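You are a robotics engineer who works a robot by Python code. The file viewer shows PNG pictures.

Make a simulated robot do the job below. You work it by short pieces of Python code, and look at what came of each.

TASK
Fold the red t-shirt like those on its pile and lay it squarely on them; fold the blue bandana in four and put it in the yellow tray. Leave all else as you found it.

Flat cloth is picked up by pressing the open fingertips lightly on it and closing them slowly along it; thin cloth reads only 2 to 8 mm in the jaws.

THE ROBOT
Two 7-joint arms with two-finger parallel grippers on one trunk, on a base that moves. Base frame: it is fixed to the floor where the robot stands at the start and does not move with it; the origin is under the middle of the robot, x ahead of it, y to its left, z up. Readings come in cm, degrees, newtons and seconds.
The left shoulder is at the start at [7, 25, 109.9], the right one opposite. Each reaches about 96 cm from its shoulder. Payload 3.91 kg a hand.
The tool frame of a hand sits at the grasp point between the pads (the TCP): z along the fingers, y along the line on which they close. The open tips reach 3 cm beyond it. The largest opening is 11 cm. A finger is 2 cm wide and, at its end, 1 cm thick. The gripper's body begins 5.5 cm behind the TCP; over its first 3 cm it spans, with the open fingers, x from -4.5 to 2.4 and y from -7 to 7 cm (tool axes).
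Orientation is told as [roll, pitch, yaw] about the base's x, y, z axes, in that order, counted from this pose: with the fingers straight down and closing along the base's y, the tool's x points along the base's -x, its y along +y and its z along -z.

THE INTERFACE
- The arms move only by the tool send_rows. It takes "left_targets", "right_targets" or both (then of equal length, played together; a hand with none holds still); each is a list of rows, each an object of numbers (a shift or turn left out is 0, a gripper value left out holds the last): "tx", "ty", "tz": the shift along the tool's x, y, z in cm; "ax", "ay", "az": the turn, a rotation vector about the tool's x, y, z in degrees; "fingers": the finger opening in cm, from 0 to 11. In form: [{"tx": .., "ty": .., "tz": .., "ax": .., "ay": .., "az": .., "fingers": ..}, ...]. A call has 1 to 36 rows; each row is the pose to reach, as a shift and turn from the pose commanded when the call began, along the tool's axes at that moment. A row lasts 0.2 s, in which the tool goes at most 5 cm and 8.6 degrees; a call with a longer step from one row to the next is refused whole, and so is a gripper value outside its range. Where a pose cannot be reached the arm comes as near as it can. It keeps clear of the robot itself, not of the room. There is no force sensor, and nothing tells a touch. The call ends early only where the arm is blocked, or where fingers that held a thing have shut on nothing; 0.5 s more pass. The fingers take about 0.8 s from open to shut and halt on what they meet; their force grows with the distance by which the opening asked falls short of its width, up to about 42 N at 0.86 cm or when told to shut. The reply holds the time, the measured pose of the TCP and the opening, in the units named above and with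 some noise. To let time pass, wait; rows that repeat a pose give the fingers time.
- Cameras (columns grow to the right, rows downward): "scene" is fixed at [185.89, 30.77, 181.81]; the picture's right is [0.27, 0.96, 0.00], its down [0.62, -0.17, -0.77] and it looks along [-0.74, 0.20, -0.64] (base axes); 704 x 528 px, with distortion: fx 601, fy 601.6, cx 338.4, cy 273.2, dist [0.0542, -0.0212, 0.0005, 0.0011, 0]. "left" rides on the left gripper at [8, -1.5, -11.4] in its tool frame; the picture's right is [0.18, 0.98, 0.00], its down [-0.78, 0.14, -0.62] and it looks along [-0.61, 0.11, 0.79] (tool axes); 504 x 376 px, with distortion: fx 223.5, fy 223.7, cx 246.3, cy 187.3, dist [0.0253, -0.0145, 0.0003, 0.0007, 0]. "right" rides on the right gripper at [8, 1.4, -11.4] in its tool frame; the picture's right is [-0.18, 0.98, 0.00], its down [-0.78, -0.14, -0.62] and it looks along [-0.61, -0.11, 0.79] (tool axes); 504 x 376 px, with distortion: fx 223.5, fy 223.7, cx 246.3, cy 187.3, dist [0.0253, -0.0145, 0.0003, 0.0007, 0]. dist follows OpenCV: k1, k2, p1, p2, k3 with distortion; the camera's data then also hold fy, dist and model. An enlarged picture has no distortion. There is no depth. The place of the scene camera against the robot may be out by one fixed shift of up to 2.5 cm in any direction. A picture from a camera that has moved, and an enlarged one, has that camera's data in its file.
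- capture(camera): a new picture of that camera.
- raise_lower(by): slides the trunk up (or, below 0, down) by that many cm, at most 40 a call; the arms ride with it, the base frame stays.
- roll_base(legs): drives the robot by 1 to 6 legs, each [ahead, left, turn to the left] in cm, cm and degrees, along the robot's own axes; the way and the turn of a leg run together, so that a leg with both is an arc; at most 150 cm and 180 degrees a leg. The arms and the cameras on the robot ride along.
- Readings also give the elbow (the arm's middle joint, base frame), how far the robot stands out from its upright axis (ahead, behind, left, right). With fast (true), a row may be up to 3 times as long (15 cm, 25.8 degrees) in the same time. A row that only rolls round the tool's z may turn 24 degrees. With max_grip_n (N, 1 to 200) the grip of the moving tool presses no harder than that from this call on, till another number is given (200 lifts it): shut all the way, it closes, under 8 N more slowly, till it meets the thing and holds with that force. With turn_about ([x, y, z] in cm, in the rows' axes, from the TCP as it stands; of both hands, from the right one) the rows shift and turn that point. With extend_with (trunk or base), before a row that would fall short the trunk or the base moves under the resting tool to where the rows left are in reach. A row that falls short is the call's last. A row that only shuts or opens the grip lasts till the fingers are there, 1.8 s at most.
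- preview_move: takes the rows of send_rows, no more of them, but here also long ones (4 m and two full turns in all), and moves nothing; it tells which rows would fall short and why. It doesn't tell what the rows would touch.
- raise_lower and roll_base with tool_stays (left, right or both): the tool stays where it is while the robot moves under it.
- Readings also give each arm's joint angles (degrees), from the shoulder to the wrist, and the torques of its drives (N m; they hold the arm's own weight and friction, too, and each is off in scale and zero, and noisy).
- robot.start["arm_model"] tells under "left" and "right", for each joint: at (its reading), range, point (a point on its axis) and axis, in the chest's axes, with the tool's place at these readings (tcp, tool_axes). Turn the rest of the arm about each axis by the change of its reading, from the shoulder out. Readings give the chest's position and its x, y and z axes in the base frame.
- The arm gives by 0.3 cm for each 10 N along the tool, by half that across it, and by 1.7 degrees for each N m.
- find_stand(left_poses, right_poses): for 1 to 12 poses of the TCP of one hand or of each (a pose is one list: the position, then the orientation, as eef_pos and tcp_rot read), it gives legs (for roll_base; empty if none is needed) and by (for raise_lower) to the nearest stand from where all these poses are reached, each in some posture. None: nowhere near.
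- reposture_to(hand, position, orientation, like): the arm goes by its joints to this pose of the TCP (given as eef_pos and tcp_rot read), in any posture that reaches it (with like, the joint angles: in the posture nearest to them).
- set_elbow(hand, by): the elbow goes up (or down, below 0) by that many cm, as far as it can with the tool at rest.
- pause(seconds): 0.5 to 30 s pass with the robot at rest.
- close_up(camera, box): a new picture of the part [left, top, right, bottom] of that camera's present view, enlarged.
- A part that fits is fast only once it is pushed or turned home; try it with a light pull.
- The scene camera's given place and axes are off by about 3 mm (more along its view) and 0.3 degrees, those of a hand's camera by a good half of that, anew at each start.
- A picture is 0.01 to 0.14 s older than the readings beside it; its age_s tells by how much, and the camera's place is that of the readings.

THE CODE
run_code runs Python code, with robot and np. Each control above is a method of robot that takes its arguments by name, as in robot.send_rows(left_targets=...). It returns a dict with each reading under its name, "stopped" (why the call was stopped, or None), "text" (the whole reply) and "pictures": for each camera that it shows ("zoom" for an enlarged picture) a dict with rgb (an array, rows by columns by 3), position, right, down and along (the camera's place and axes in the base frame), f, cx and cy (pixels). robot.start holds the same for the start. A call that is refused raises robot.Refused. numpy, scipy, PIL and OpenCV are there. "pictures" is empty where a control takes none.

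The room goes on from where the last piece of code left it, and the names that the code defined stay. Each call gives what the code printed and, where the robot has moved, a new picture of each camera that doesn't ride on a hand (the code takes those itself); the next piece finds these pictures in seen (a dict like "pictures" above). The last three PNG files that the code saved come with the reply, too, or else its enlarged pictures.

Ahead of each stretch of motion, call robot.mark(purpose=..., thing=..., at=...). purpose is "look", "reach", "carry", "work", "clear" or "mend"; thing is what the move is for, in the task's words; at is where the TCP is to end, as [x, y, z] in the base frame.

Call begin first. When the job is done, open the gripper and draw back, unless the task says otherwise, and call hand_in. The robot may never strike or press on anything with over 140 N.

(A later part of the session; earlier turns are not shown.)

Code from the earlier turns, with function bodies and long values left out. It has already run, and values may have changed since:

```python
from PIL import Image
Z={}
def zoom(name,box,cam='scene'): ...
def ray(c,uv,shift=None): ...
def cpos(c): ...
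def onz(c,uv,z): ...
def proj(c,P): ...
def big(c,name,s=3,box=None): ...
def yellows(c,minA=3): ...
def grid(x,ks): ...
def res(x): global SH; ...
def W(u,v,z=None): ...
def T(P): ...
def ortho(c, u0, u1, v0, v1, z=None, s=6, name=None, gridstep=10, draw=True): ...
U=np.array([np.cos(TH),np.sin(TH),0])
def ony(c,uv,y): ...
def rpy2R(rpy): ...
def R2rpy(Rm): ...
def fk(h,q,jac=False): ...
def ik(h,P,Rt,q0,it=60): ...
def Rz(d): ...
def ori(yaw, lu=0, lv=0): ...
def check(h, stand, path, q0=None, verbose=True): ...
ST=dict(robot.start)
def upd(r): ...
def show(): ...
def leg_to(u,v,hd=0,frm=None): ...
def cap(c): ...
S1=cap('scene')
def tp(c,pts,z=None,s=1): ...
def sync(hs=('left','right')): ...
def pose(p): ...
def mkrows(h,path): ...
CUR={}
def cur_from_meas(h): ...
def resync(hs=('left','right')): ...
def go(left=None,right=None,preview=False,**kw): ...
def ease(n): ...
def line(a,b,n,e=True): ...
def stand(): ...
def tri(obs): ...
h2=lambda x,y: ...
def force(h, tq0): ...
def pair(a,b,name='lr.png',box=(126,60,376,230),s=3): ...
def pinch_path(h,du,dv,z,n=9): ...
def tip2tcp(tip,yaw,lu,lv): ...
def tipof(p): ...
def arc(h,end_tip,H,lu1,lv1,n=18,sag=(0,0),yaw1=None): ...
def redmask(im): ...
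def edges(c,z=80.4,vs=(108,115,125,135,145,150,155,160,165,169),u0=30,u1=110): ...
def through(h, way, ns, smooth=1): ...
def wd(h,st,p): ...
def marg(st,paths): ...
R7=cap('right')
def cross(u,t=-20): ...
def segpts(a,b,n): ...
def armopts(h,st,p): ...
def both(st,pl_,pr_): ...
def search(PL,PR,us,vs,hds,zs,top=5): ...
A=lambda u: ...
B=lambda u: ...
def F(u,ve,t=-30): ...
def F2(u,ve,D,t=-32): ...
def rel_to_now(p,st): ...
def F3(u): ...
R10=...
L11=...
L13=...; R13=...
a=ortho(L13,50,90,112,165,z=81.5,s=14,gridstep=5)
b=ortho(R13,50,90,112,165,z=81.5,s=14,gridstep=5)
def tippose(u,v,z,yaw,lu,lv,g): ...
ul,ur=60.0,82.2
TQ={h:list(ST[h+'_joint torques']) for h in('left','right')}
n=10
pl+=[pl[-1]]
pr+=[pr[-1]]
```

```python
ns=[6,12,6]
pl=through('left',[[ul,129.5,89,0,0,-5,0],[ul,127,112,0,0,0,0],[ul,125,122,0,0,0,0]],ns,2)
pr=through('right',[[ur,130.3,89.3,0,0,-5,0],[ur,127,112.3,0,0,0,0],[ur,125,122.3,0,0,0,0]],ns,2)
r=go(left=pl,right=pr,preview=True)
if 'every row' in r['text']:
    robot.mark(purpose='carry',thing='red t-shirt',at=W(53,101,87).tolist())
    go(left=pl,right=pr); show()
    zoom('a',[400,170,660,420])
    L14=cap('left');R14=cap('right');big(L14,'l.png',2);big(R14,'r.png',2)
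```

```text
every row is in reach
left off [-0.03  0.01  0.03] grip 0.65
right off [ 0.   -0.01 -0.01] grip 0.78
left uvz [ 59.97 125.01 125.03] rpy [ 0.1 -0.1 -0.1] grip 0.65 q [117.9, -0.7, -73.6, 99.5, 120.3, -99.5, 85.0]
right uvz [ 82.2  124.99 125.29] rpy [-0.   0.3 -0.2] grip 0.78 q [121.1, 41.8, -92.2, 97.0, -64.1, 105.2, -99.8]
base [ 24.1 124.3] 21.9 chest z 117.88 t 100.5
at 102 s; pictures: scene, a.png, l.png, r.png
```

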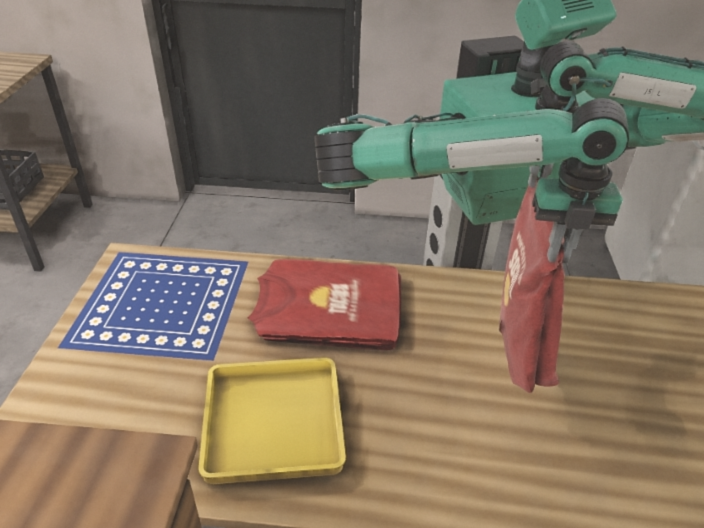

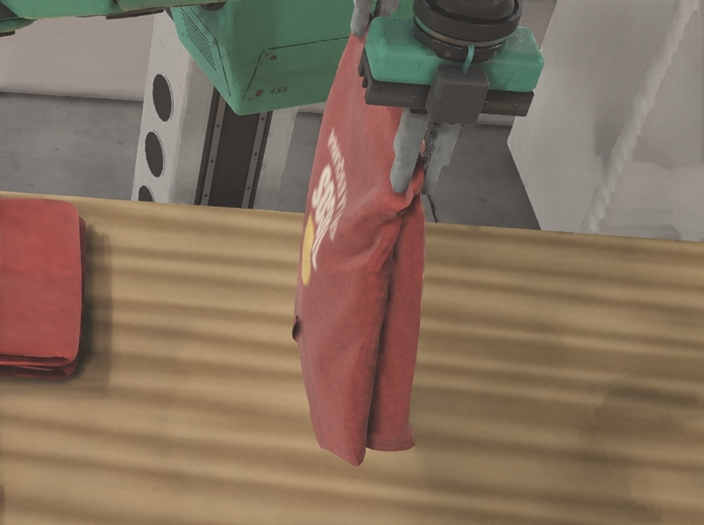

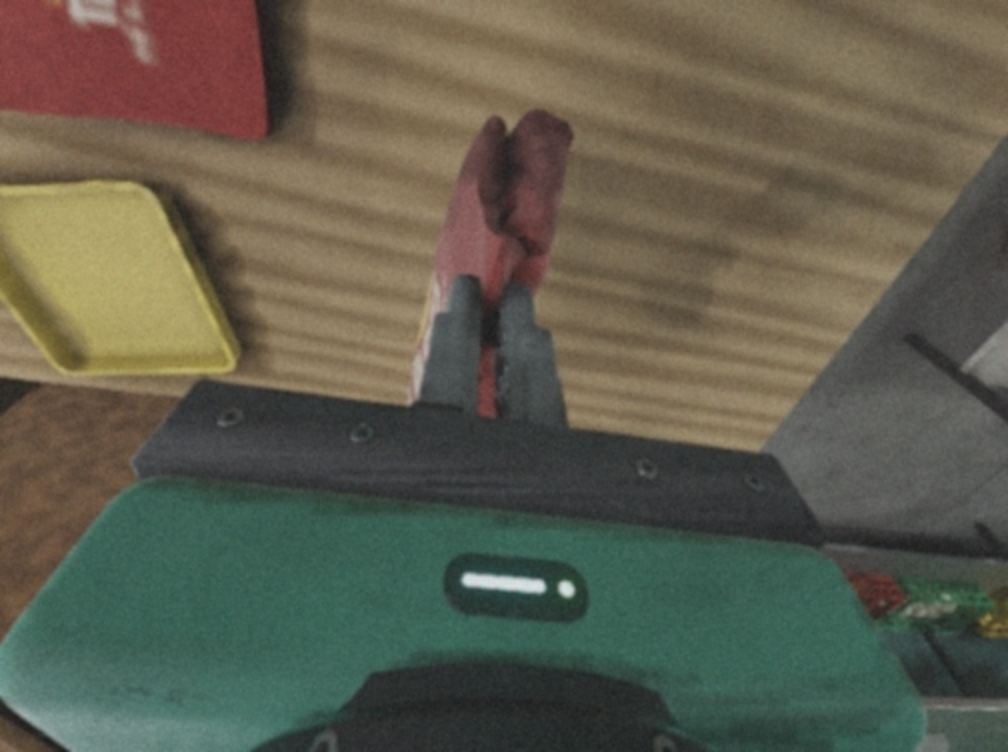

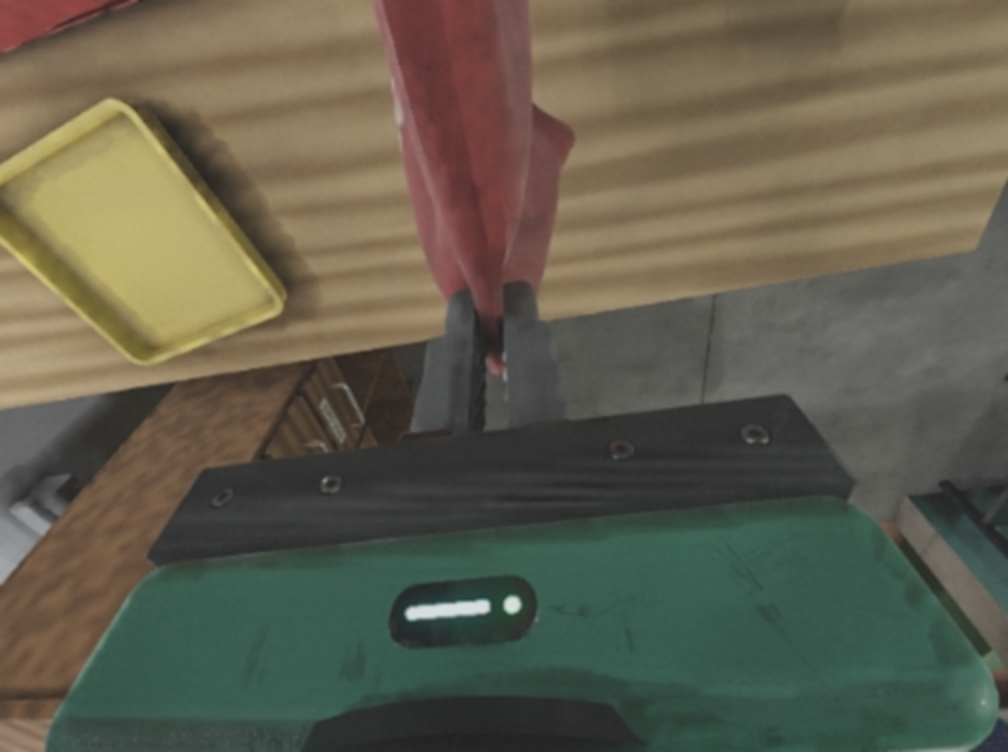

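```python
def onu(c,uv,u):
    D=ray(c,uv);p=cpos(c); return T(p+D*((u-p@U)/(D@U))[:,None]).round(1)
print('far shoulder corner, hem',onu(Z['a'],[(358,466),(412,447),(367,450)],84.5).tolist(),onu(Z['a'],[(322,448)],79).tolist())
for z in(83,83.3):
    print(z,'L11 pile',tp(L11,[(352,10),(358,200),(345,300),(150,283),(10,272)],z=z,s=2))
    print('  L14',tp(L14,[(262,137),(266,60),(100,123),(5,111)],z=z,s=2))
    print('  R10',tp(R10,[(10,255),(200,266),(345,300),(115,520),(15,365)],z=z,s=2))
    print('  R7',tp(R7,[(10,335),(170,307),(290,455),(145,545),(10,420)],z=z,s=2))
print('sun',tri([(R10,h2(213,453)),(R7,h2(168,469)),(Z['c'],(330,124))]))
SB=(7,73.5,22,118)
def F4(u): return [(u+1,74,125,0,0,0),(u+1,62,122,0,0,0),(u+1,68,115,0,0,-5),(u+.5,85,101,0,0,-20),(u,102,87,0,0,-35),(u,106,89,0,0,-25)]
check('left',SB,F4(42),ST['left_joint angles']);check('right',SB,F4(64.2),ST['right_joint angles'])
print([round(float(both(SB,a,b)),1) for a,b in zip(F4(42),F4(64.2))])
```

```text
far shoulder corner, hem [[84.5, 127.3, 90.9], [84.5, 131.3, 94.1], [84.5, 127.6, 93.2]] [[79.0, 125.5, 86.6]]
83 L11 pile [[51.5, 101.9], [59.6, 102.1], [65.9, 101.2], [66.8, 89.5], [67.4, 81.4]]
  L14 [[65.9, 101.1], [58.9, 102.4], [67.5, 84.7], [67.9, 75.2]]
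  R10 [[43.4, 101.2], [56.0, 102.6], [65.8, 101.6], [40.0, 69.7], [39.2, 91.1]]
  R7 [[49.6, 101.8], [65.7, 101.8], [67.3, 82.2], [39.8, 68.9], [40.9, 92.6]]
83.3 L11 pile [[51.5, 102.0], [59.5, 102.1], [65.7, 101.3], [66.6, 89.8], [67.2, 81.8]]
  L14 [[65.8, 101.2], [58.8, 102.5], [67.4, 84.9], [67.8, 75.5]]
  R10 [[43.7, 101.4], [56.2, 102.7], [65.9, 101.8], [40.3, 70.2], [39.6, 91.3]]
  R7 [[50.0, 101.9], [66.0, 101.9], [67.6, 82.5], [40.3, 69.3], [41.4, 92.8]]
sun (array([52.88, 82.7 , 82.92]), [0.07, 0.31, 0.38])
left [43, 74, 125, 0, 0, 0] err 0.0 0.0 q [124.0, 1.0, -81.0, 99.0, 126.0, -93.0, 80.0] margin 22 elbow z 141
left [43, 62, 122, 0, 0, 0] err 0.0 0.0 q [125.0, -16.0, -81.0, 88.0, 123.0, -90.0, 84.0] margin 7 elbow z 140
left [43, 68, 115, 0, 0, -5] err 0.0 0.0 q [115.0, -6.0, -84.0, 103.0, 115.0, -82.0, 88.0] margin 17 elbow z 135
left [42.0, 85.0, 101.0, 0.0, 0.0, -20.0] err 0.0 0.0 q [90.0, 26.0, -89.0, 125.0, 95.0, -72.0, 77.0] margin 19 elbow z 118
left [42, 102, 87, 0, 0, -35] err 0.0 0.0 q [59.0, 53.0, -79.0, 118.0, 96.0, -64.0, 34.0] margin 26 elbow z 106
left [42, 106, 89, 0, 0, -25] err 0.0 0.0 q [63.0, 55.0, -78.0, 119.0, 92.0, -73.0, 38.0] margin 25 elbow z 108
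right [65.0, 74.0, 125.0, 0.0, 0.0, 0.0] err 0.0 0.0 q [127.0, 41.0, -102.0, 97.0, -61.0, 100.0, -102.0] margin 15 elbow z 137
right [65.0, 62.0, 122.0, 0.0, 0.0, 0.0] err 0.0 0.0 q [127.0, 59.0, -101.0, 107.0, -66.0, 104.0, -108.0] margin 11 elbow z 131
right [65.0, 68.0, 115.0, 0.0, 0.0, -5.0] err 0.0 0.0 q [120.0, 51.0, -104.0, 109.0, -70.0, 98.0, -102.0] margin 17 elbow z 131
right [65.0, 85.0, 101.0, 0.0, 0.0, -20.0] err 0.0 0.0 q [107.0, 19.0, -112.0, 91.0, -74.0, 94.0, -92.0] margin 21 elbow z 128
right [64.0, 102.0, 87.0, 0.0, 0.0, -35.0] err 0.0 0.0 q [82.0, -17.0, -110.0, 35.0, -89.0, 108.0, -106.0] margin 6 elbow z 112
right [64.0, 106.0, 89.0, 0.0, 0.0, -25.0] err 0.0 0.0 q [84.0, -18.0, -105.0, 34.0, -90.0, 102.0, -106.0] margin 5 elbow z 114
[3.2, -0.2, 2.6, 7.3, 1.3, 1.2]
at 102 s; pictures: none, as the robot has not moved
```

```python
s=stand()
upd(robot.roll_base(legs=[leg_to(s[0]-17.2,73.5,s[2])]))
resync();show()
zoom('a',[200,110,480,380])
L15=cap('left');R15=cap('right');big(L15,'l.png',2);big(R15,'r.png',2)
```

```text
left uvz [ 42.96  74.41 125.01] rpy [ 0.1 -0.1 -0.1] grip 0.65 q [117.9, -0.8, -73.6, 99.6, 120.3, -99.4, 85.1]
right uvz [ 65.25  74.43 125.27] rpy [ 0.1  0.2 -0.2] grip 0.78 q [121.1, 41.8, -92.1, 97.0, -64.2, 105.2, -99.8]
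base [ 7.1 74. ] 21.7 chest z 117.92 t 105.3
at 107 s; pictures: scene, a.png, l.png, r.png
```

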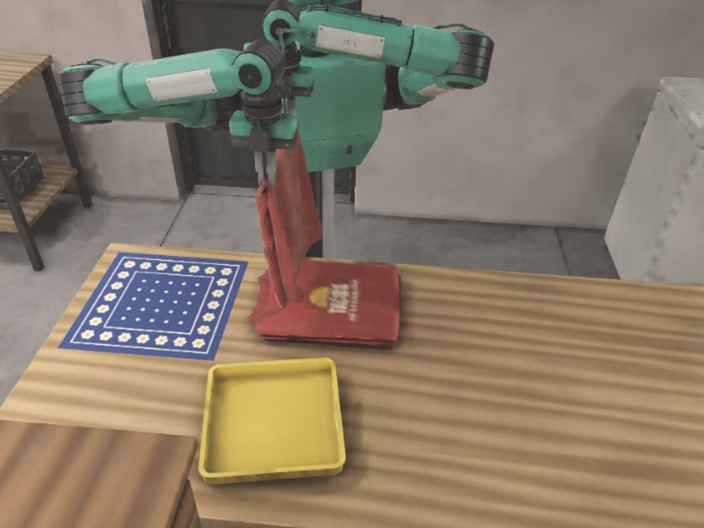

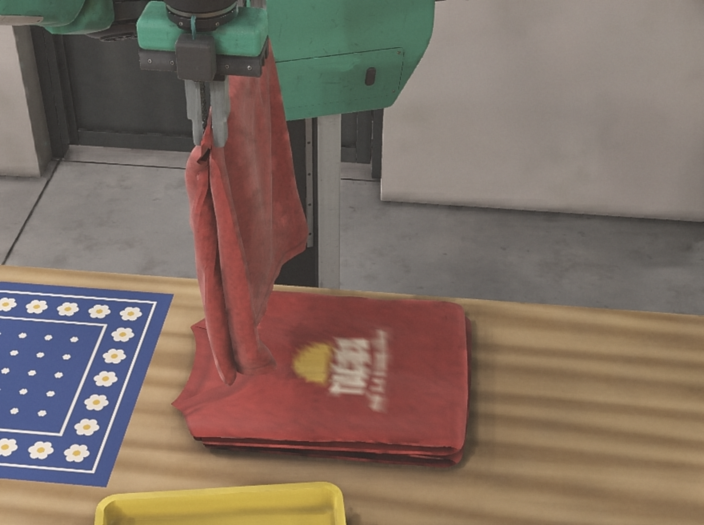

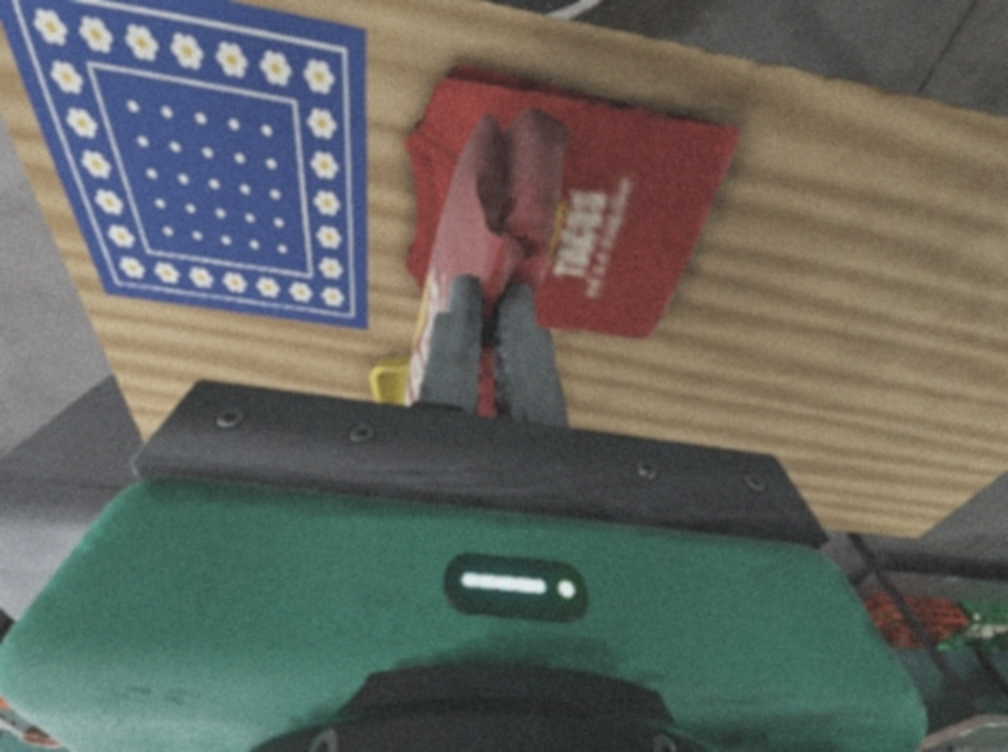

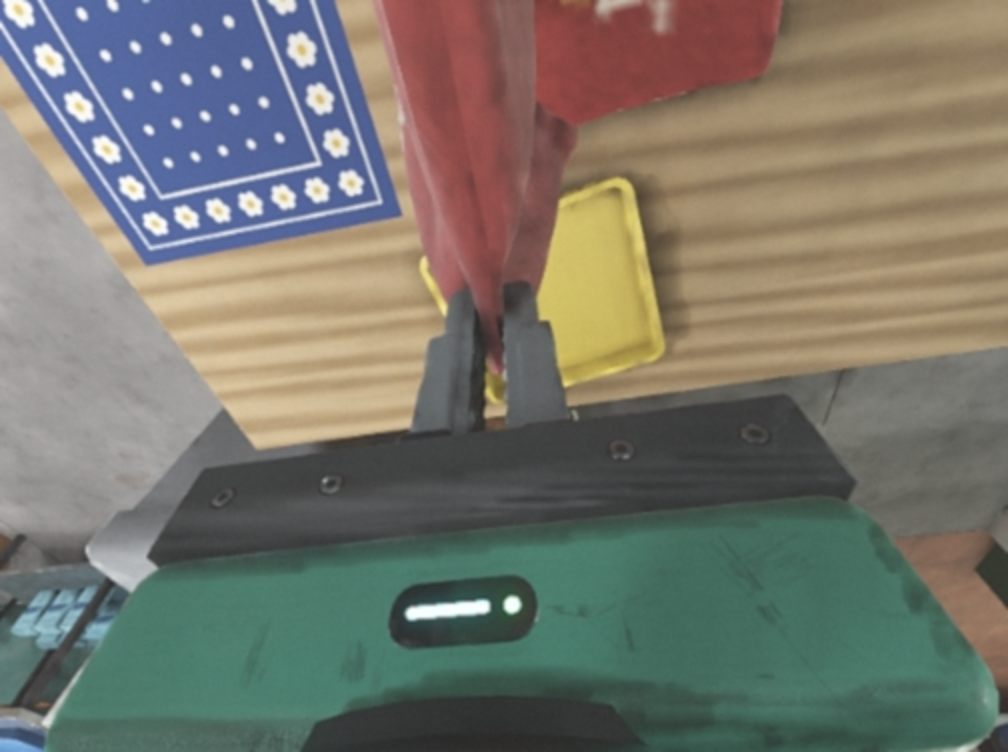

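```python
C=cpos(S1); dlt=W(42.96-59.97,74.41-125.01,0)
def tri2(Pold,uv):
    d1=W(*Pold)-C; d1/=np.linalg.norm(d1); c1=C+dlt; d2=ray(Z['a'],uv)[0]
    A=np.zeros((3,3));b=np.zeros(3)
    for c,d in((c1,d1),(C,d2)):
        M=np.eye(3)-np.outer(d,d);A+=M;b+=M@c
    P=np.linalg.solve(A,b); return T(P)[0].round(1),round(float(np.linalg.norm(np.cross(P-C,d2))),2)
print('shoulder',tri2((84.5,127.3,90.9),(229,385)),'hem far',tri2((84.5,131.3,94.1),(274,364)))
print('hem near',onu(Z['a'],[(305,245)],41), 'hem mid',onu(Z['a'],[(268,300)],54))
print('L15 pile',tp(L15,[(447,78),(405,143),(407,268),(737,128),(648,337),(600,104),(560,329)],z=83,s=2))
ortho(L15,30,80,20,110,z=83,s=12,gridstep=5,name='o.png');
```

```text
shoulder (array([69.6, 75.9, 93.4]), 0.0) hem far (array([67.8, 80.6, 94.9]), 0.31)
hem near [[41.  80.3 91.8]] hem mid [[54.  77.6 92.9]]
L15 pile [[40.2, 69.4], [46.7, 65.6], [61.1, 66.6], [39.2, 99.8], [65.6, 100.9], [39.6, 85.0], [66.4, 88.2]]
at 107 s; pictures: o.png
```

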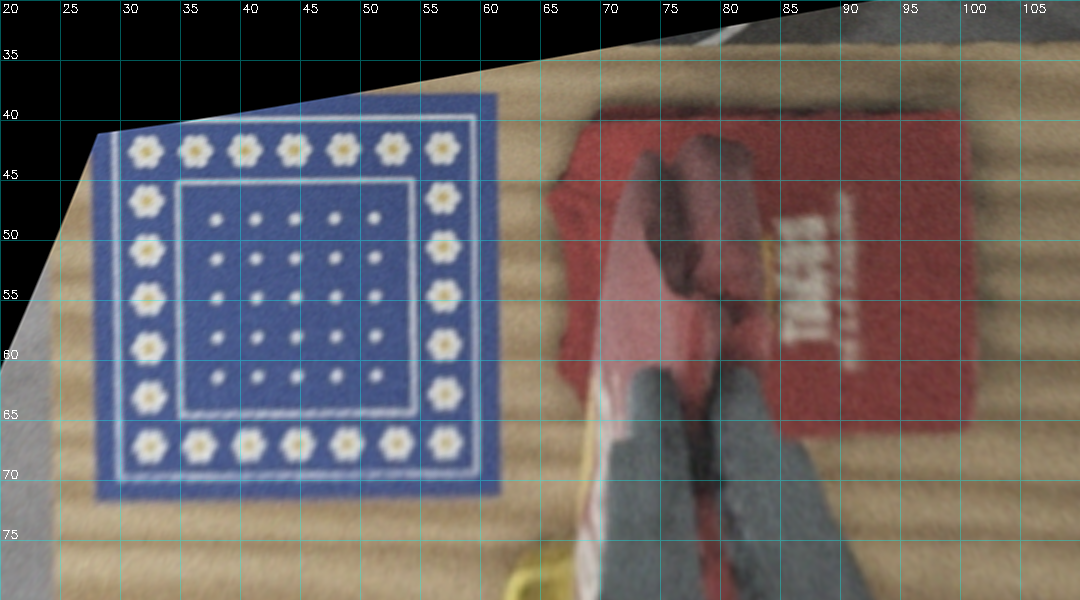

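```python
def lay(u,dz,dv):
    return [[u+0.9,64,120+dz,0,0,0,0],[u+0.9,62,116.8+dz,0,0,0,0],[u+0.9,63.7,112+dz,0,0,-3,0],[u+0.9,66.5,109+dz,0,0,-6,0],[u+0.7,76+dv*.3,107.3+dz,0,0,-13,0],[u,99+dv,84.6+dz,0,0,-33,0]]
ns=[6,3,3,2,5,15]
pl=through('left',lay(41.8,0,0),ns,2); pr=through('right',lay(64.0,0.3,0.7),ns,2)
r=go(left=pl,right=pr,preview=True)
if 'every row' in r['text']:
    robot.mark(purpose='carry',thing='red t-shirt',at=W(*pl[-1][:3]).tolist())
    go(left=pl,right=pr); show()
    z=zoom('a',[230,230,430,380]);ortho(z,30,75,55,115,z=84.5,s=16,gridstep=5,name='o.png')
    L16=cap('left');R16=cap('right');pair(L16,R16,box=(0,0,504,260),s=2)
```

```text
every row is in reach
left off [-0.1   0.13  0.18] grip 0.73
right off [-0.11  0.17  0.1 ] grip 0.87
left uvz [ 41.7  100.76  87.3 ] rpy [-33.3  -0.3   0.2] grip 0.73 q [73.6, 52.1, -95.1, 121.1, 96.8, -55.9, 39.7]
right uvz [ 63.89 101.51  87.52] rpy [-33.5   0.2   0. ] grip 0.87 q [86.4, -13.0, -113.5, 44.7, -82.7, 104.4, -101.9]
base [ 7.1 74. ] 21.7 chest z 117.97 t 114.5
at 115 s; pictures: scene, a.png, o.png
```

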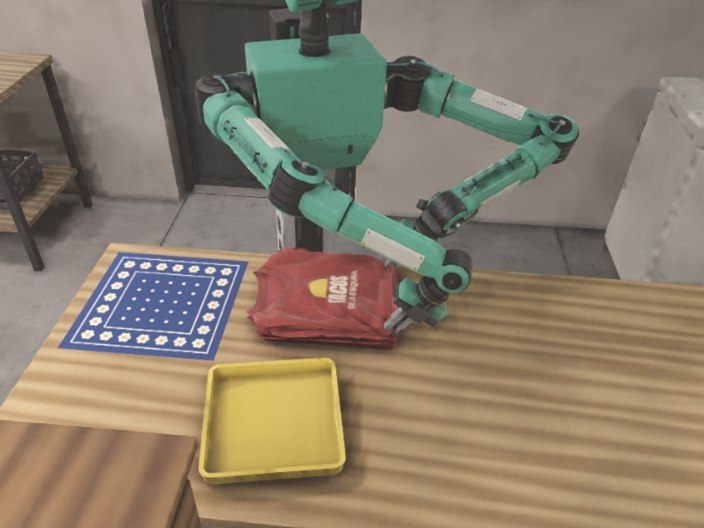

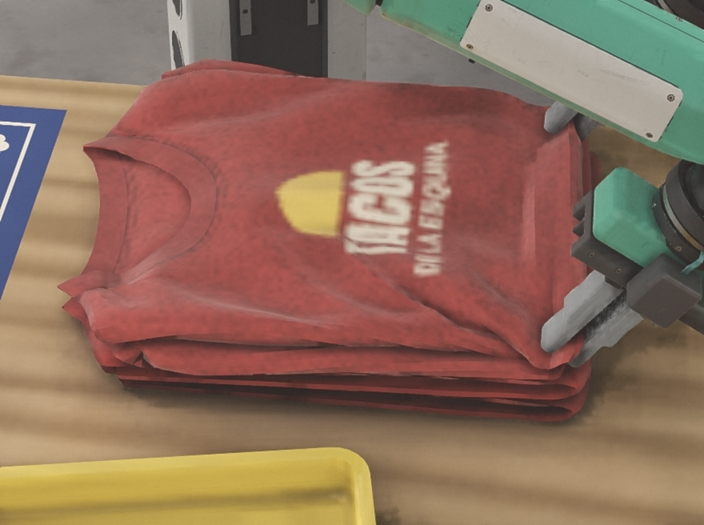

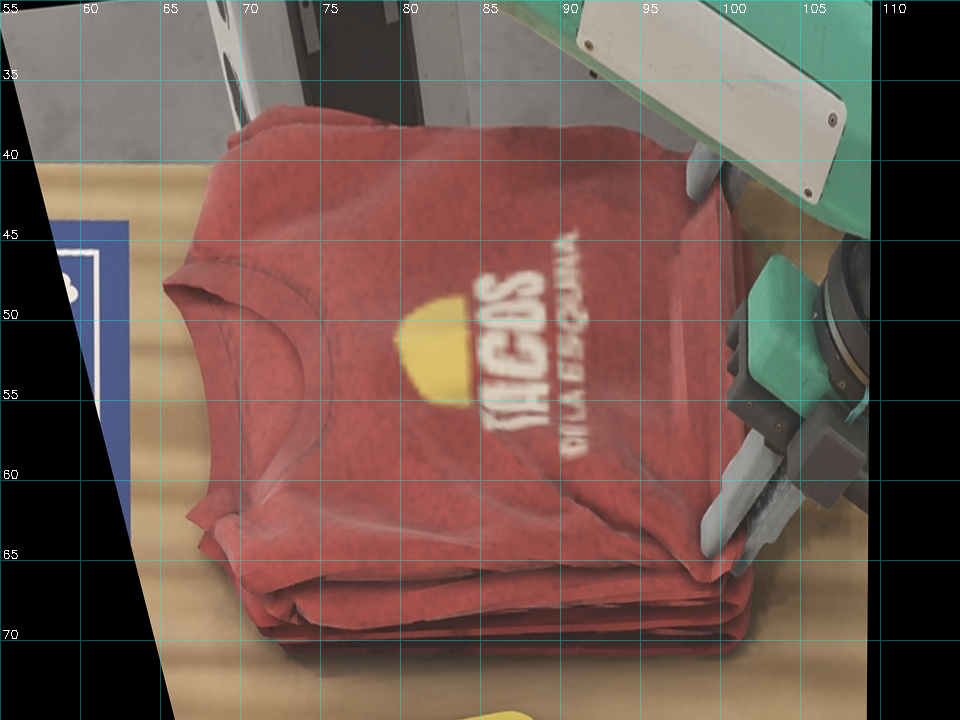

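```python
big(L16,'l.png',2);big(R16,'r.png',2);zoom('a',[340,280,430,350]);
```

```text
at 115 s; pictures: l.png, r.png, a.png
```

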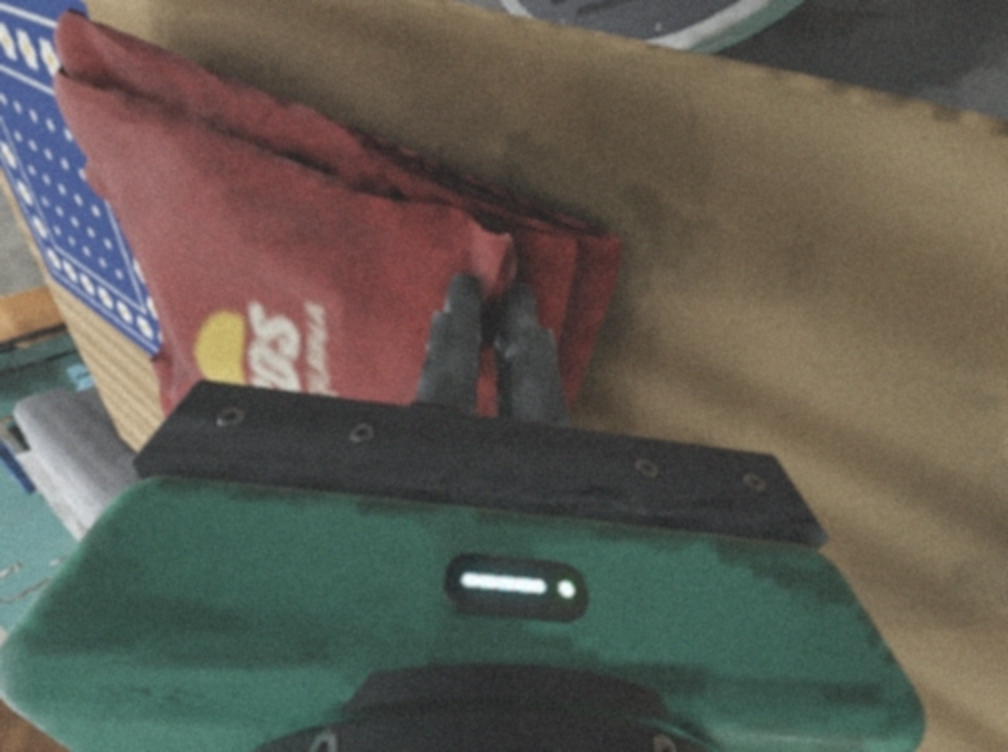

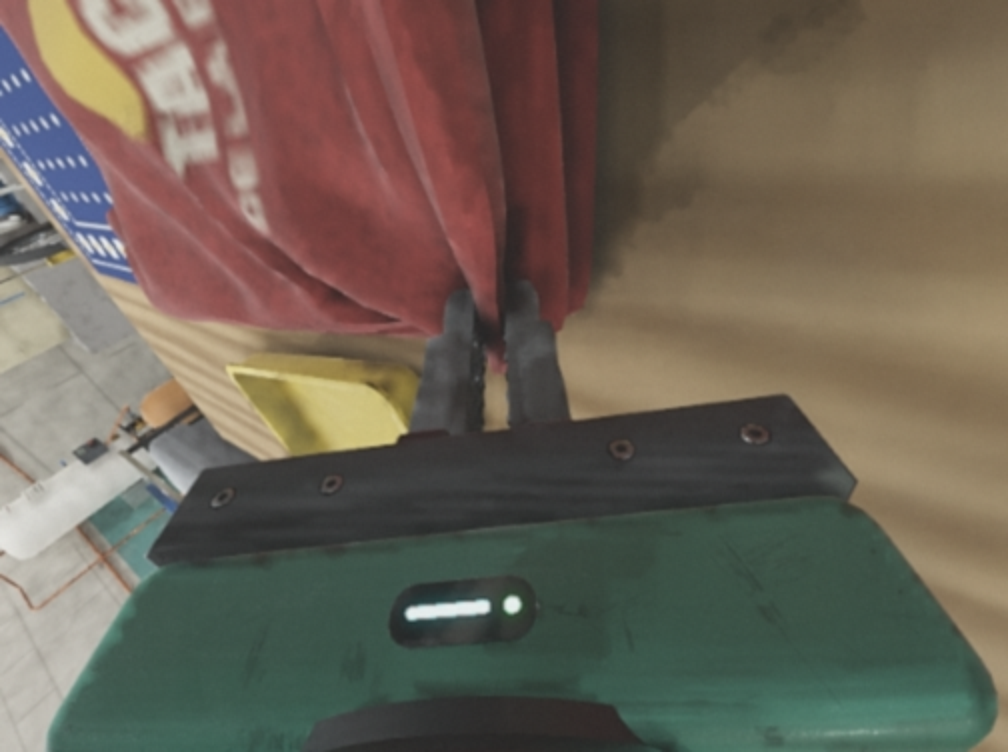

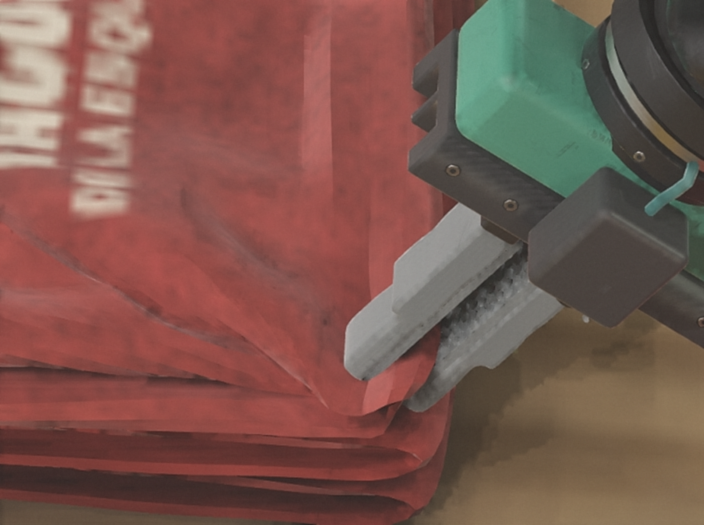

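```python
def rel(u,dz,dv): return [[u,99.9+dv,85.2+dz,0,0,-32,0],[u,101.0+dv,86.1+dz,0,0,-30,3.0],[u,104+dv,88.3+dz,0,0,-22,3.6],[u,98,100,0,0,0,4]]
ns=[2,3,3,6]
pl=through('left',rel(41.9,0,0.2),ns,1); pr=through('right',rel(64.1,0.25,0.6),ns,1)
r=go(left=pl,right=pr,preview=True)
if 'every row' in r['text']:
    robot.mark(purpose='clear',thing='red t-shirt',at=W(*pl[-1][:3]).tolist())
    go(left=pl,right=pr); show()
    z=zoom('a',[230,230,430,380])
    L17=cap('left');R17=cap('right');big(L17,'l.png',2);big(R17,'r.png',2)
```

```text
every row is in reach
left off [0.07 0.07 0.  ] grip 3.96
right off [ 0.05 -0.09 -0.08] grip 3.98
left uvz [ 41.97  98.07 103.  ] rpy [-0.1  0.  -0.1] grip 3.96 q [99.5, 35.1, -92.2, 127.7, 97.9, -87.8, 70.5]
right uvz [ 64.15  97.91 102.92] rpy [-0.2  0.1 -0.1] grip 3.98 q [100.5, 13.7, -98.3, 82.7, -79.3, 85.6, -90.2]
base [ 7.1 74. ] 21.7 chest z 117.83 t 118.7
at 119 s; pictures: scene, a.png, l.png, r.png
```

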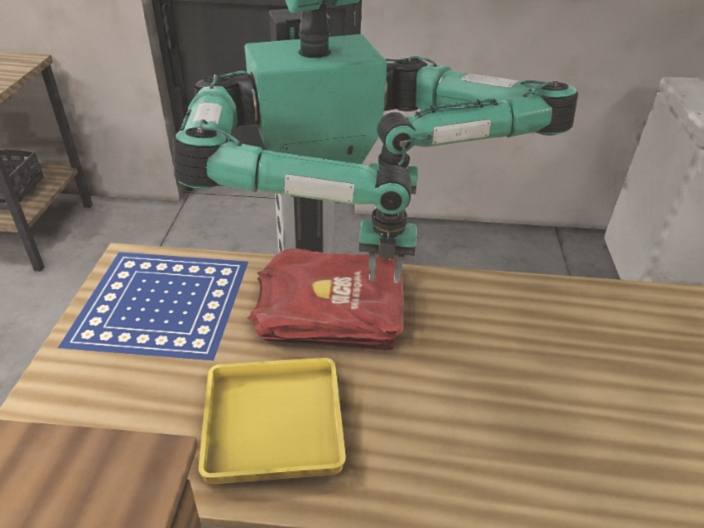

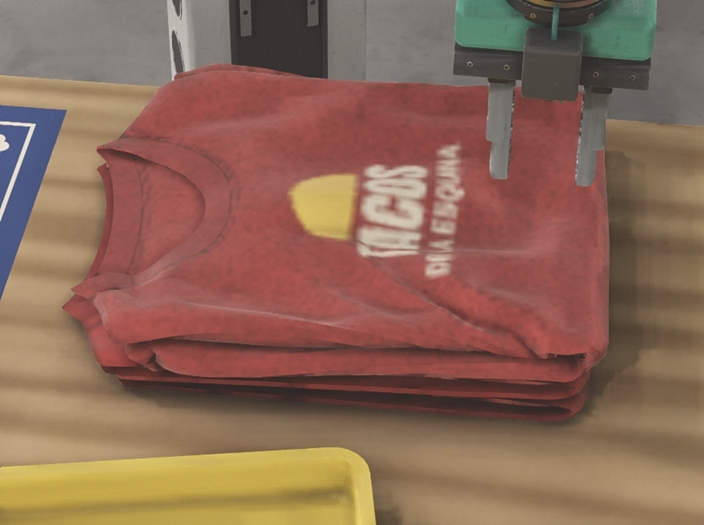

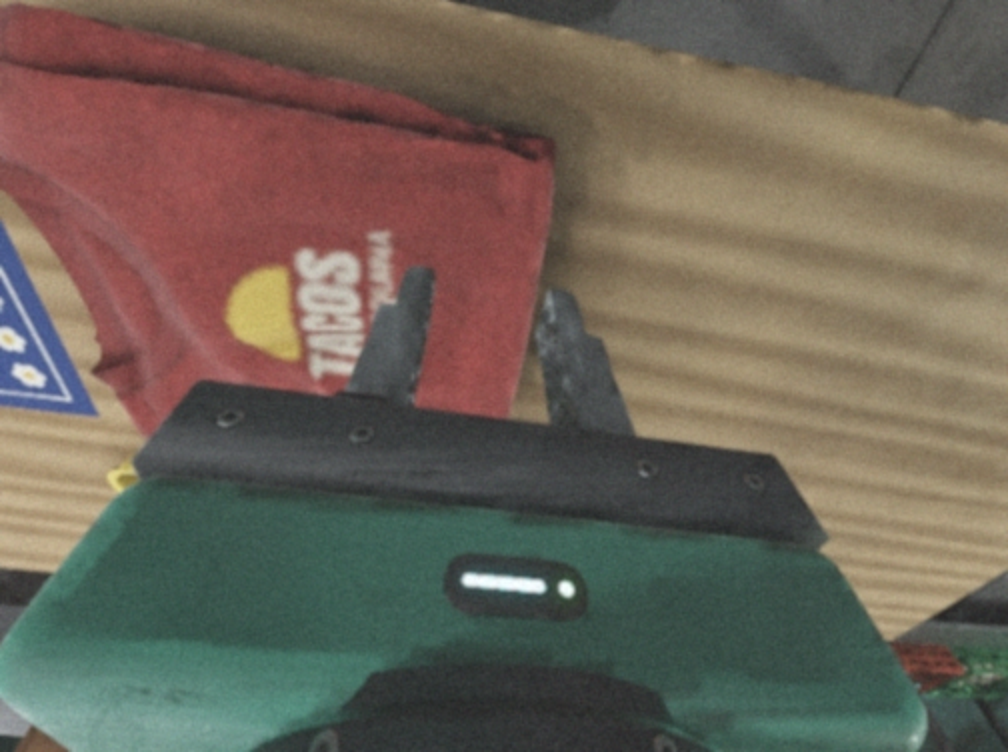

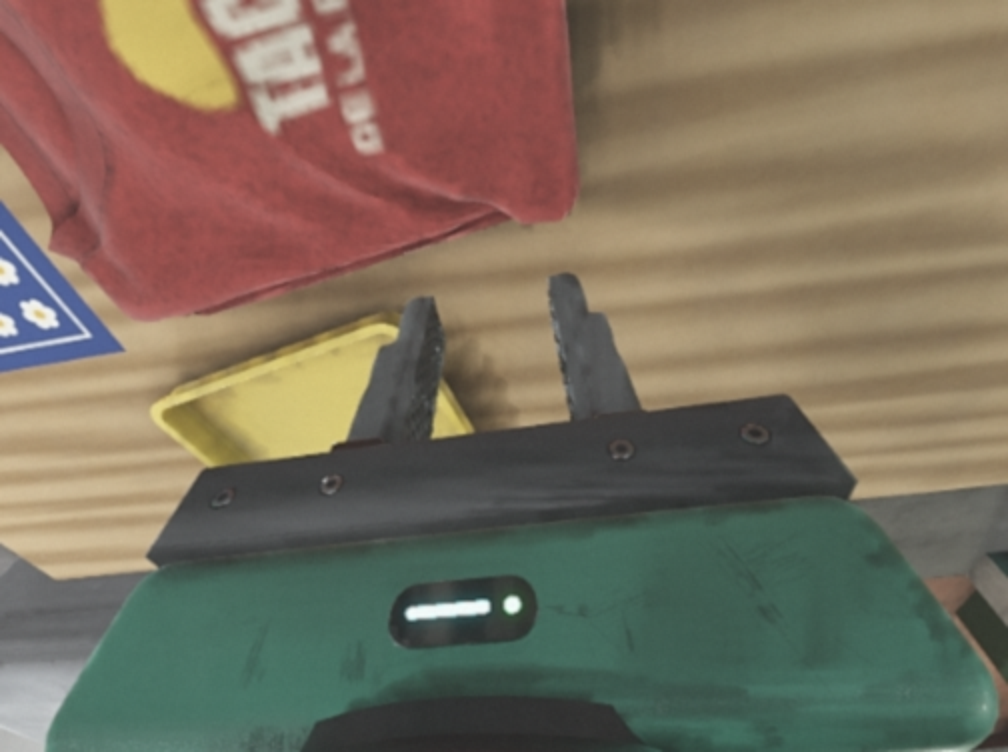

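```python
A17=Z['a']
print('sun',tri([(L17,h2(262,312)),(A17,(324,206))]))
print('far neck tip',tri([(R17,h2(50,247)),(A17,(71,291)),(L17,h2(91,372))]))
print('near hem corner',tri([(L17,h2(15,8)),(A17,(205,68))]))
print('far crease corner',tri([(R17,h2(570,212)),(A17,(598,362))]))
print('far shoulder',tri([(R17,h2(140,318)),(A17,(108,338))]))
a=ortho(L17,30,75,58,110,z=85,s=12,gridstep=5);b=ortho(R17,30,75,58,110,z=85,s=12,gridstep=5)
Image.fromarray(np.hstack([a,b])).save('o.png')
zt=zoom('t',[180,340,380,490])
S17=cap('scene')
```

```text
sun (array([53.41, 83.1 , 85.58]), [0.27, 0.27])
far neck tip (array([62.63, 67.56, 84.6 ]), [0.14, 0.11, 0.06])
near hem corner (array([37.71, 72.19, 84.58]), [0.11, 0.11])
far crease corner (array([ 66.29, 102.51,  85.39]), [0.01, 0.01])
far shoulder (array([68.16, 71.37, 86.09]), [0.08, 0.08])
at 119 s; pictures: o.png, t.png
```

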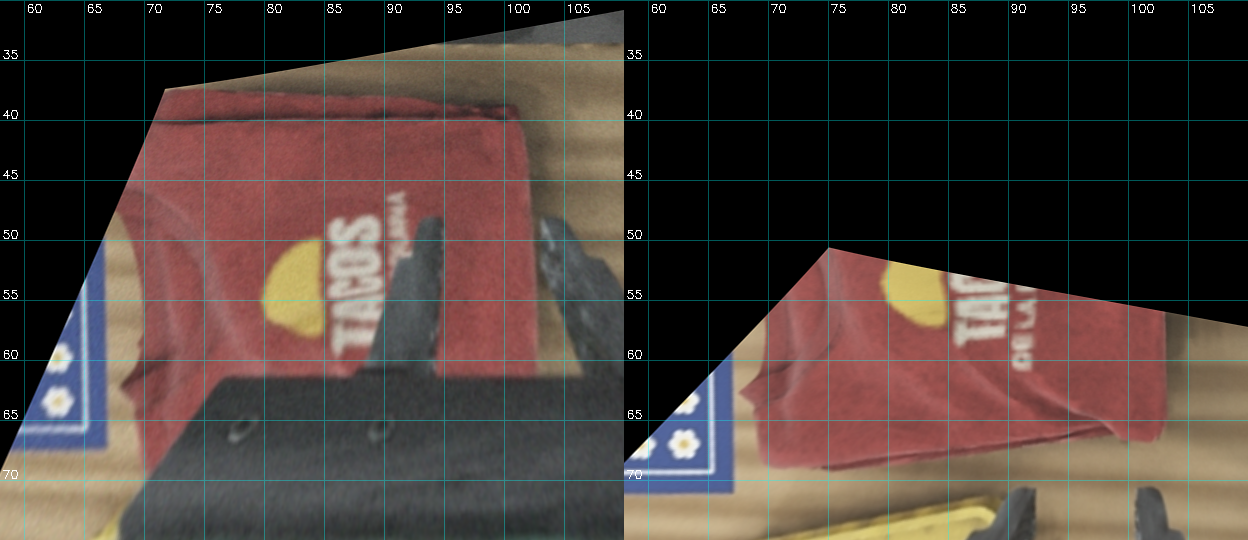

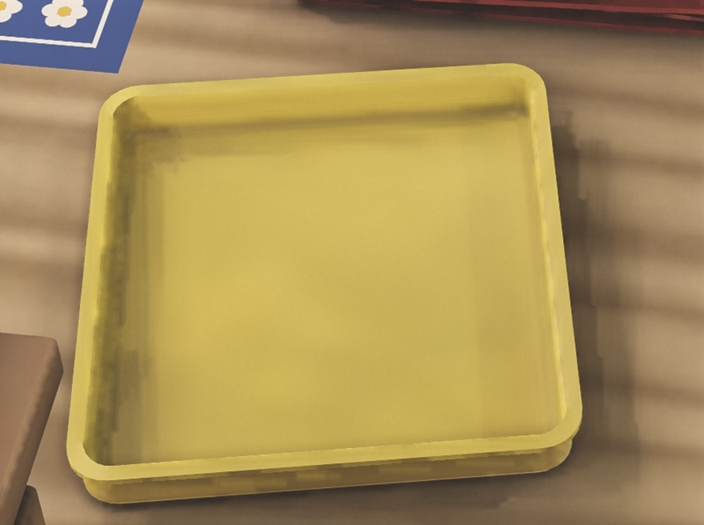

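```python
print('rim NL',tri([(R17,h2(154,408)),(zt,(107,95)),(L15,h2(374,370)),(R15,h2(421,260))]))
print('rim NR',tri([(R15,h2(627,180)),(zt,(535,69)),(L14,h2(143,184)),(R14,h2(115,101))]))
print('rim FR',tri([(R15,h2(662,358)),(zt,(575,430)),(L14,h2(237,369)),(R14,h2(285,305))]))
print('rim FL',tri([(zt,(75,470)),(L14,h2(62,372)),(R14,h2(143,362))]))
for z in(83.5,84.5): print(z,tp(zt,[(130,86),(510,63),(548,95),(582,405),(550,447),(105,479),(67,440),(100,115)],z=z))
print('floor',tp(zt,[(135,132),(525,112)],z=80.4))
# chest of drawers: top near edge
D=ray(S17,[(197,437),(0,420)]);p=cpos(S17)
for u in(110,114,118): print(u,T(p+D*((u-p@U)/(D@U))[:,None]).round(0).tolist())
print('chest foot',tp(R14,[(310,365),(330,356),(390,350)],z=0,s=2),tp(R7,[(680,215),(745,190)],z=0,s=2))
print('bandana S',tp(Z['b'],[(238,98.5),(637,128),(530,434),(53,393)],z=80.0),'L15',tp(L15,[(365,29),(368,329),(104,293)],z=80,s=2),'R15',tp(R15,[(402,215),(146,266)],z=80,s=2))
```

```text
rim NL (array([78.47, 62.78, 82.92]), [0.18, 0.3, 0.08, 0.18])
rim NR (array([73.34, 88.01, 83.51]), [0.35, 0.41, 0.48, 0.2])
rim FR (array([98.59, 93.39, 83.35]), [0.53, 0.23, 0.15, 0.47])
rim FL (array([103.59,  68.02,  82.97]), [0.29, 0.29, 0.56])
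83.5 [[77.9, 63.9], [73.5, 86.6], [75.8, 89.2], [97.0, 93.4], [99.7, 92.0], [104.0, 69.6], [102.0, 67.0], [80.3, 62.7]]
84.5 [[78.8, 64.2], [74.4, 86.7], [76.7, 89.3], [97.7, 93.5], [100.3, 92.1], [104.6, 69.9], [102.6, 67.4], [81.2, 63.1]]
floor [[78.9, 64.1], [74.7, 87.6]]
110 [[110.0, 72.0, 104.0], [110.0, 42.0, 104.0]]
114 [[114.0, 74.0, 110.0], [114.0, 46.0, 110.0]]
118 [[118.0, 76.0, 116.0], [118.0, 51.0, 116.0]]
chest foot [[161.0, 40.1], [158.4, 49.2], [159.8, 72.0]] [[137.7, 68.8], [153.2, 72.2]]
bandana S [[38.1, 25.4], [38.4, 61.4], [73.9, 61.6], [73.8, 25.5]] L15 [[37.9, 60.7], [73.2, 61.2], [73.7, 25.3]] R15 [[73.5, 61.6], [74.0, 25.9]]
at 119 s; pictures: none, as the robot has not moved
```

```python
def f1(v): return [(55.9,v,83,-90,0,0),(55.9,v,96,-90,0,0),(53,v,104,-90,0,0),(72,v,84,-90,-30,0)]
PL=f1(59.1)+[(56,43.4,83,0,0,0),(56,43.4,104,0,0,0)]; PR=f1(27.8)+[(69.6,43.4,83,-180,0,0),(69.6,43.4,104,-180,0,0)]
r=search(PL,PR,range(0,24,3),range(38,76,3),range(-20,41,10),(112,118)); print(r[:12]); print([x for x in r if x[3]==20][:3],[x for x in r if x[3]==10][:3])
r=search(PL[:4],PR[:4],range(0,24,3),range(38,76,3),range(-20,41,10),(118,)); print('fold1',r[:6])
r=search(PL[4:],PR[4:],range(0,24,3),range(30,76,3),range(-20,61,10),(118,)); print('pinch2',r[:8])
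```

```text
[(2.9, 9, 53, 10, 112), (2.8, 15, 59, 0, 112), (2.7, 21, 62, -10, 112), (2.7, 18, 59, -10, 118), (2.7, 18, 59, -10, 112), (2.7, 12, 56, 0, 112), (2.6, 12, 56, 0, 118), (2.5, 21, 65, -10, 112), (2.5, 15, 62, 0, 118), (2.5, 15, 62, 0, 112), (2.5, 12, 59, 0, 112), (2.5, 9, 53, 0, 118)]
[(-1.8, 12, 56, 20, 112), (-2.2, 0, 71, 20, 112), (-2.3, 6, 74, 20, 112)] [(2.9, 9, 53, 10, 112), (2.3, 12, 56, 10, 112), (2.0, 9, 56, 10, 112)]
fold1 [(7.3, 21, 74, -20, 118), (6.5, 18, 71, -20, 118), (6.5, 18, 68, -20, 118), (6.4, 12, 65, -10, 118), (6.3, 15, 62, -10, 118), (6.2, 12, 56, -10, 118)]
pinch2 [(3.1, 3, 42, 20, 118), (3.1, 0, 30, 30, 118), (3.0, 21, 60, 0, 118), (3.0, 18, 60, 0, 118), (3.0, 9, 51, 10, 118), (2.9, 15, 57, 0, 118), (2.9, 12, 54, 10, 118), (2.9, 0, 33, 20, 118)]
at 119 s; pictures: none, as the robot has not moved
```

```python
robot.mark(purpose='reach',thing='blue bandana',at=W(55.9,59,83).tolist())
upd(robot.roll_base(legs=[leg_to(12,57.5,3)]))
resync();show()
pl=line(CUR['left'],[55.9,59.1,93,-90,0,0,4.0],14); pr=line(CUR['right'],[55.9,27.8,93,-90,0,0,4.0],14)
r=go(left=pl,right=pr,preview=True)
if 'every row' in r['text']:
    go(left=pl,right=pr); show()
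    L18=cap('left');R18=cap('right');big(L18,'l.png',2);big(R18,'r.png',2)
```

```text
left uvz [ 52.79  69.02 102.99] rpy [ -0.1  -0.  -18.9] grip 3.96 q [99.4, 35.0, -92.2, 127.8, 97.9, -87.8, 70.5]
right uvz [ 73.76  61.82 102.92] rpy [ -0.2   0.  -18.8] grip 3.98 q [100.4, 13.6, -98.3, 82.7, -79.3, 85.6, -90.3]
base [11.8 57.5] 3.0 chest z 117.8 t 120.8
every row is in reach
left off [ 0.01  0.02 -0.1 ] grip 3.96
right off [-0.    0.09 -0.16] grip 3.98
left uvz [55.91 59.12 92.9 ] rpy [  0.    0.2 -90. ] grip 3.96 q [90.1, 18.7, -98.6, 114.6, 86.3, -82.3, 3.2]
right uvz [55.9  27.89 92.84] rpy [  0.1   0.2 -90. ] grip 3.98 q [101.2, 70.6, -112.7, 130.5, -95.3, 78.1, -27.3]
base [11.8 57.5] 3.0 chest z 117.46 t 124.7
at 125 s; pictures: scene, l.png, r.png
```

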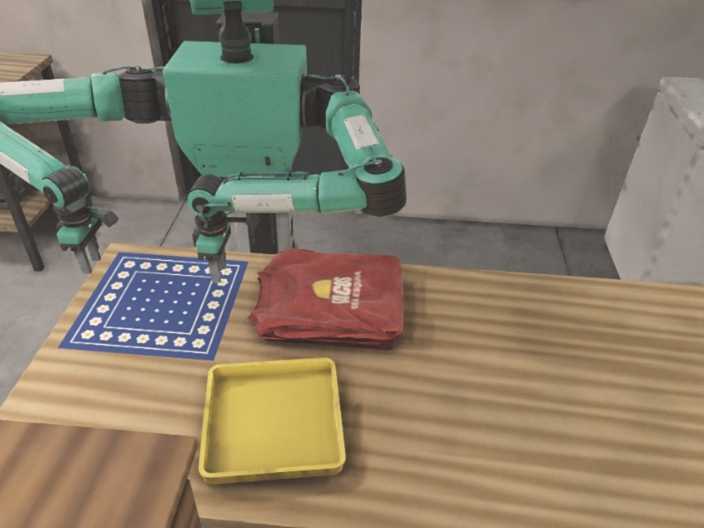

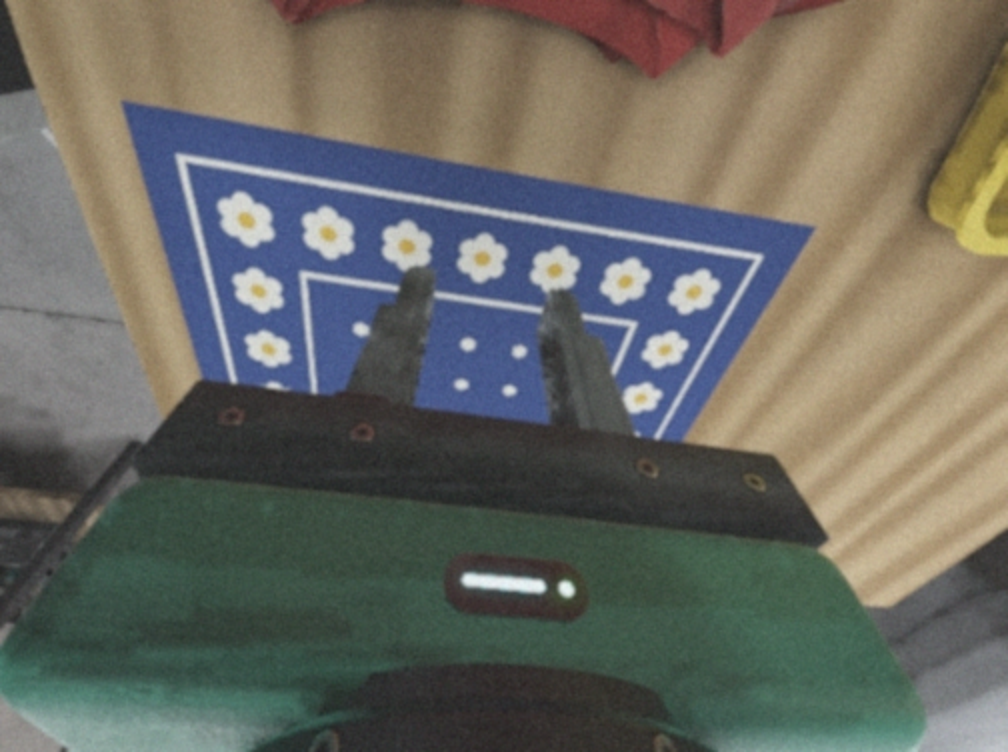

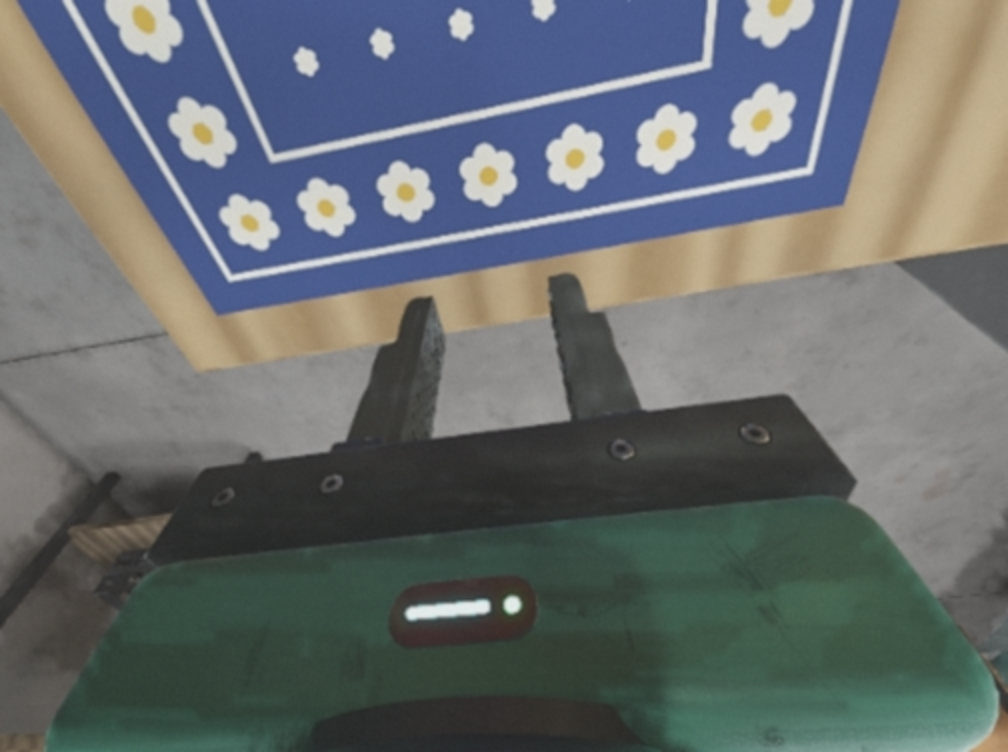

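```python
a=tp(L18,[(482,259),(122,101),(816,228)],z=80.0,s=2); b=tp(R18,[(488,175),(217,314),(843,205)],z=80.25,s=2); print(a,b)
ul=a[0][0]; vl=(a[1][1]+a[2][1])/2-2.3; ur=b[0][0]; vr=(b[1][1]+b[2][1])/2+2.3; print(ul,vl,ur,vr)
go(left=line(CUR['left'],[ul,vl,84,-90,0,0,4.0],5),right=line(CUR['right'],[ur,vr,84.3,-90,0,0,4.0],5))
TQ={h:list(ST[h+'_joint torques']) for h in('left','right')}
go(left=line(CUR['left'],[ul,vl,82.82,-90,0,0,4.0],3),right=line(CUR['right'],[ur,vr,83.15,-90,0,0,4.0],3))
for h in('left','right'): print(force(h,TQ[h]))
pair(cap('left'),cap('right'))
```

```text
[[55.8, 56.6], [38.2, 61.2], [73.4, 61.5]] [[56.1, 30.1], [38.4, 25.2], [74.0, 25.4]]
55.8 59.050000000000004 56.1 27.599999999999998
left off [ 0.05 -0.01  0.  ] grip 3.96
right off [-0.01  0.1  -0.15] grip 3.98
left off [0.01 0.03 0.12] grip 3.96
right off [-0.06  0.09  0.11] grip 3.98
[-0.8  2.4  4.4]
[-2.  -0.7  6.1]
at 127 s; pictures: scene, lr.png
```

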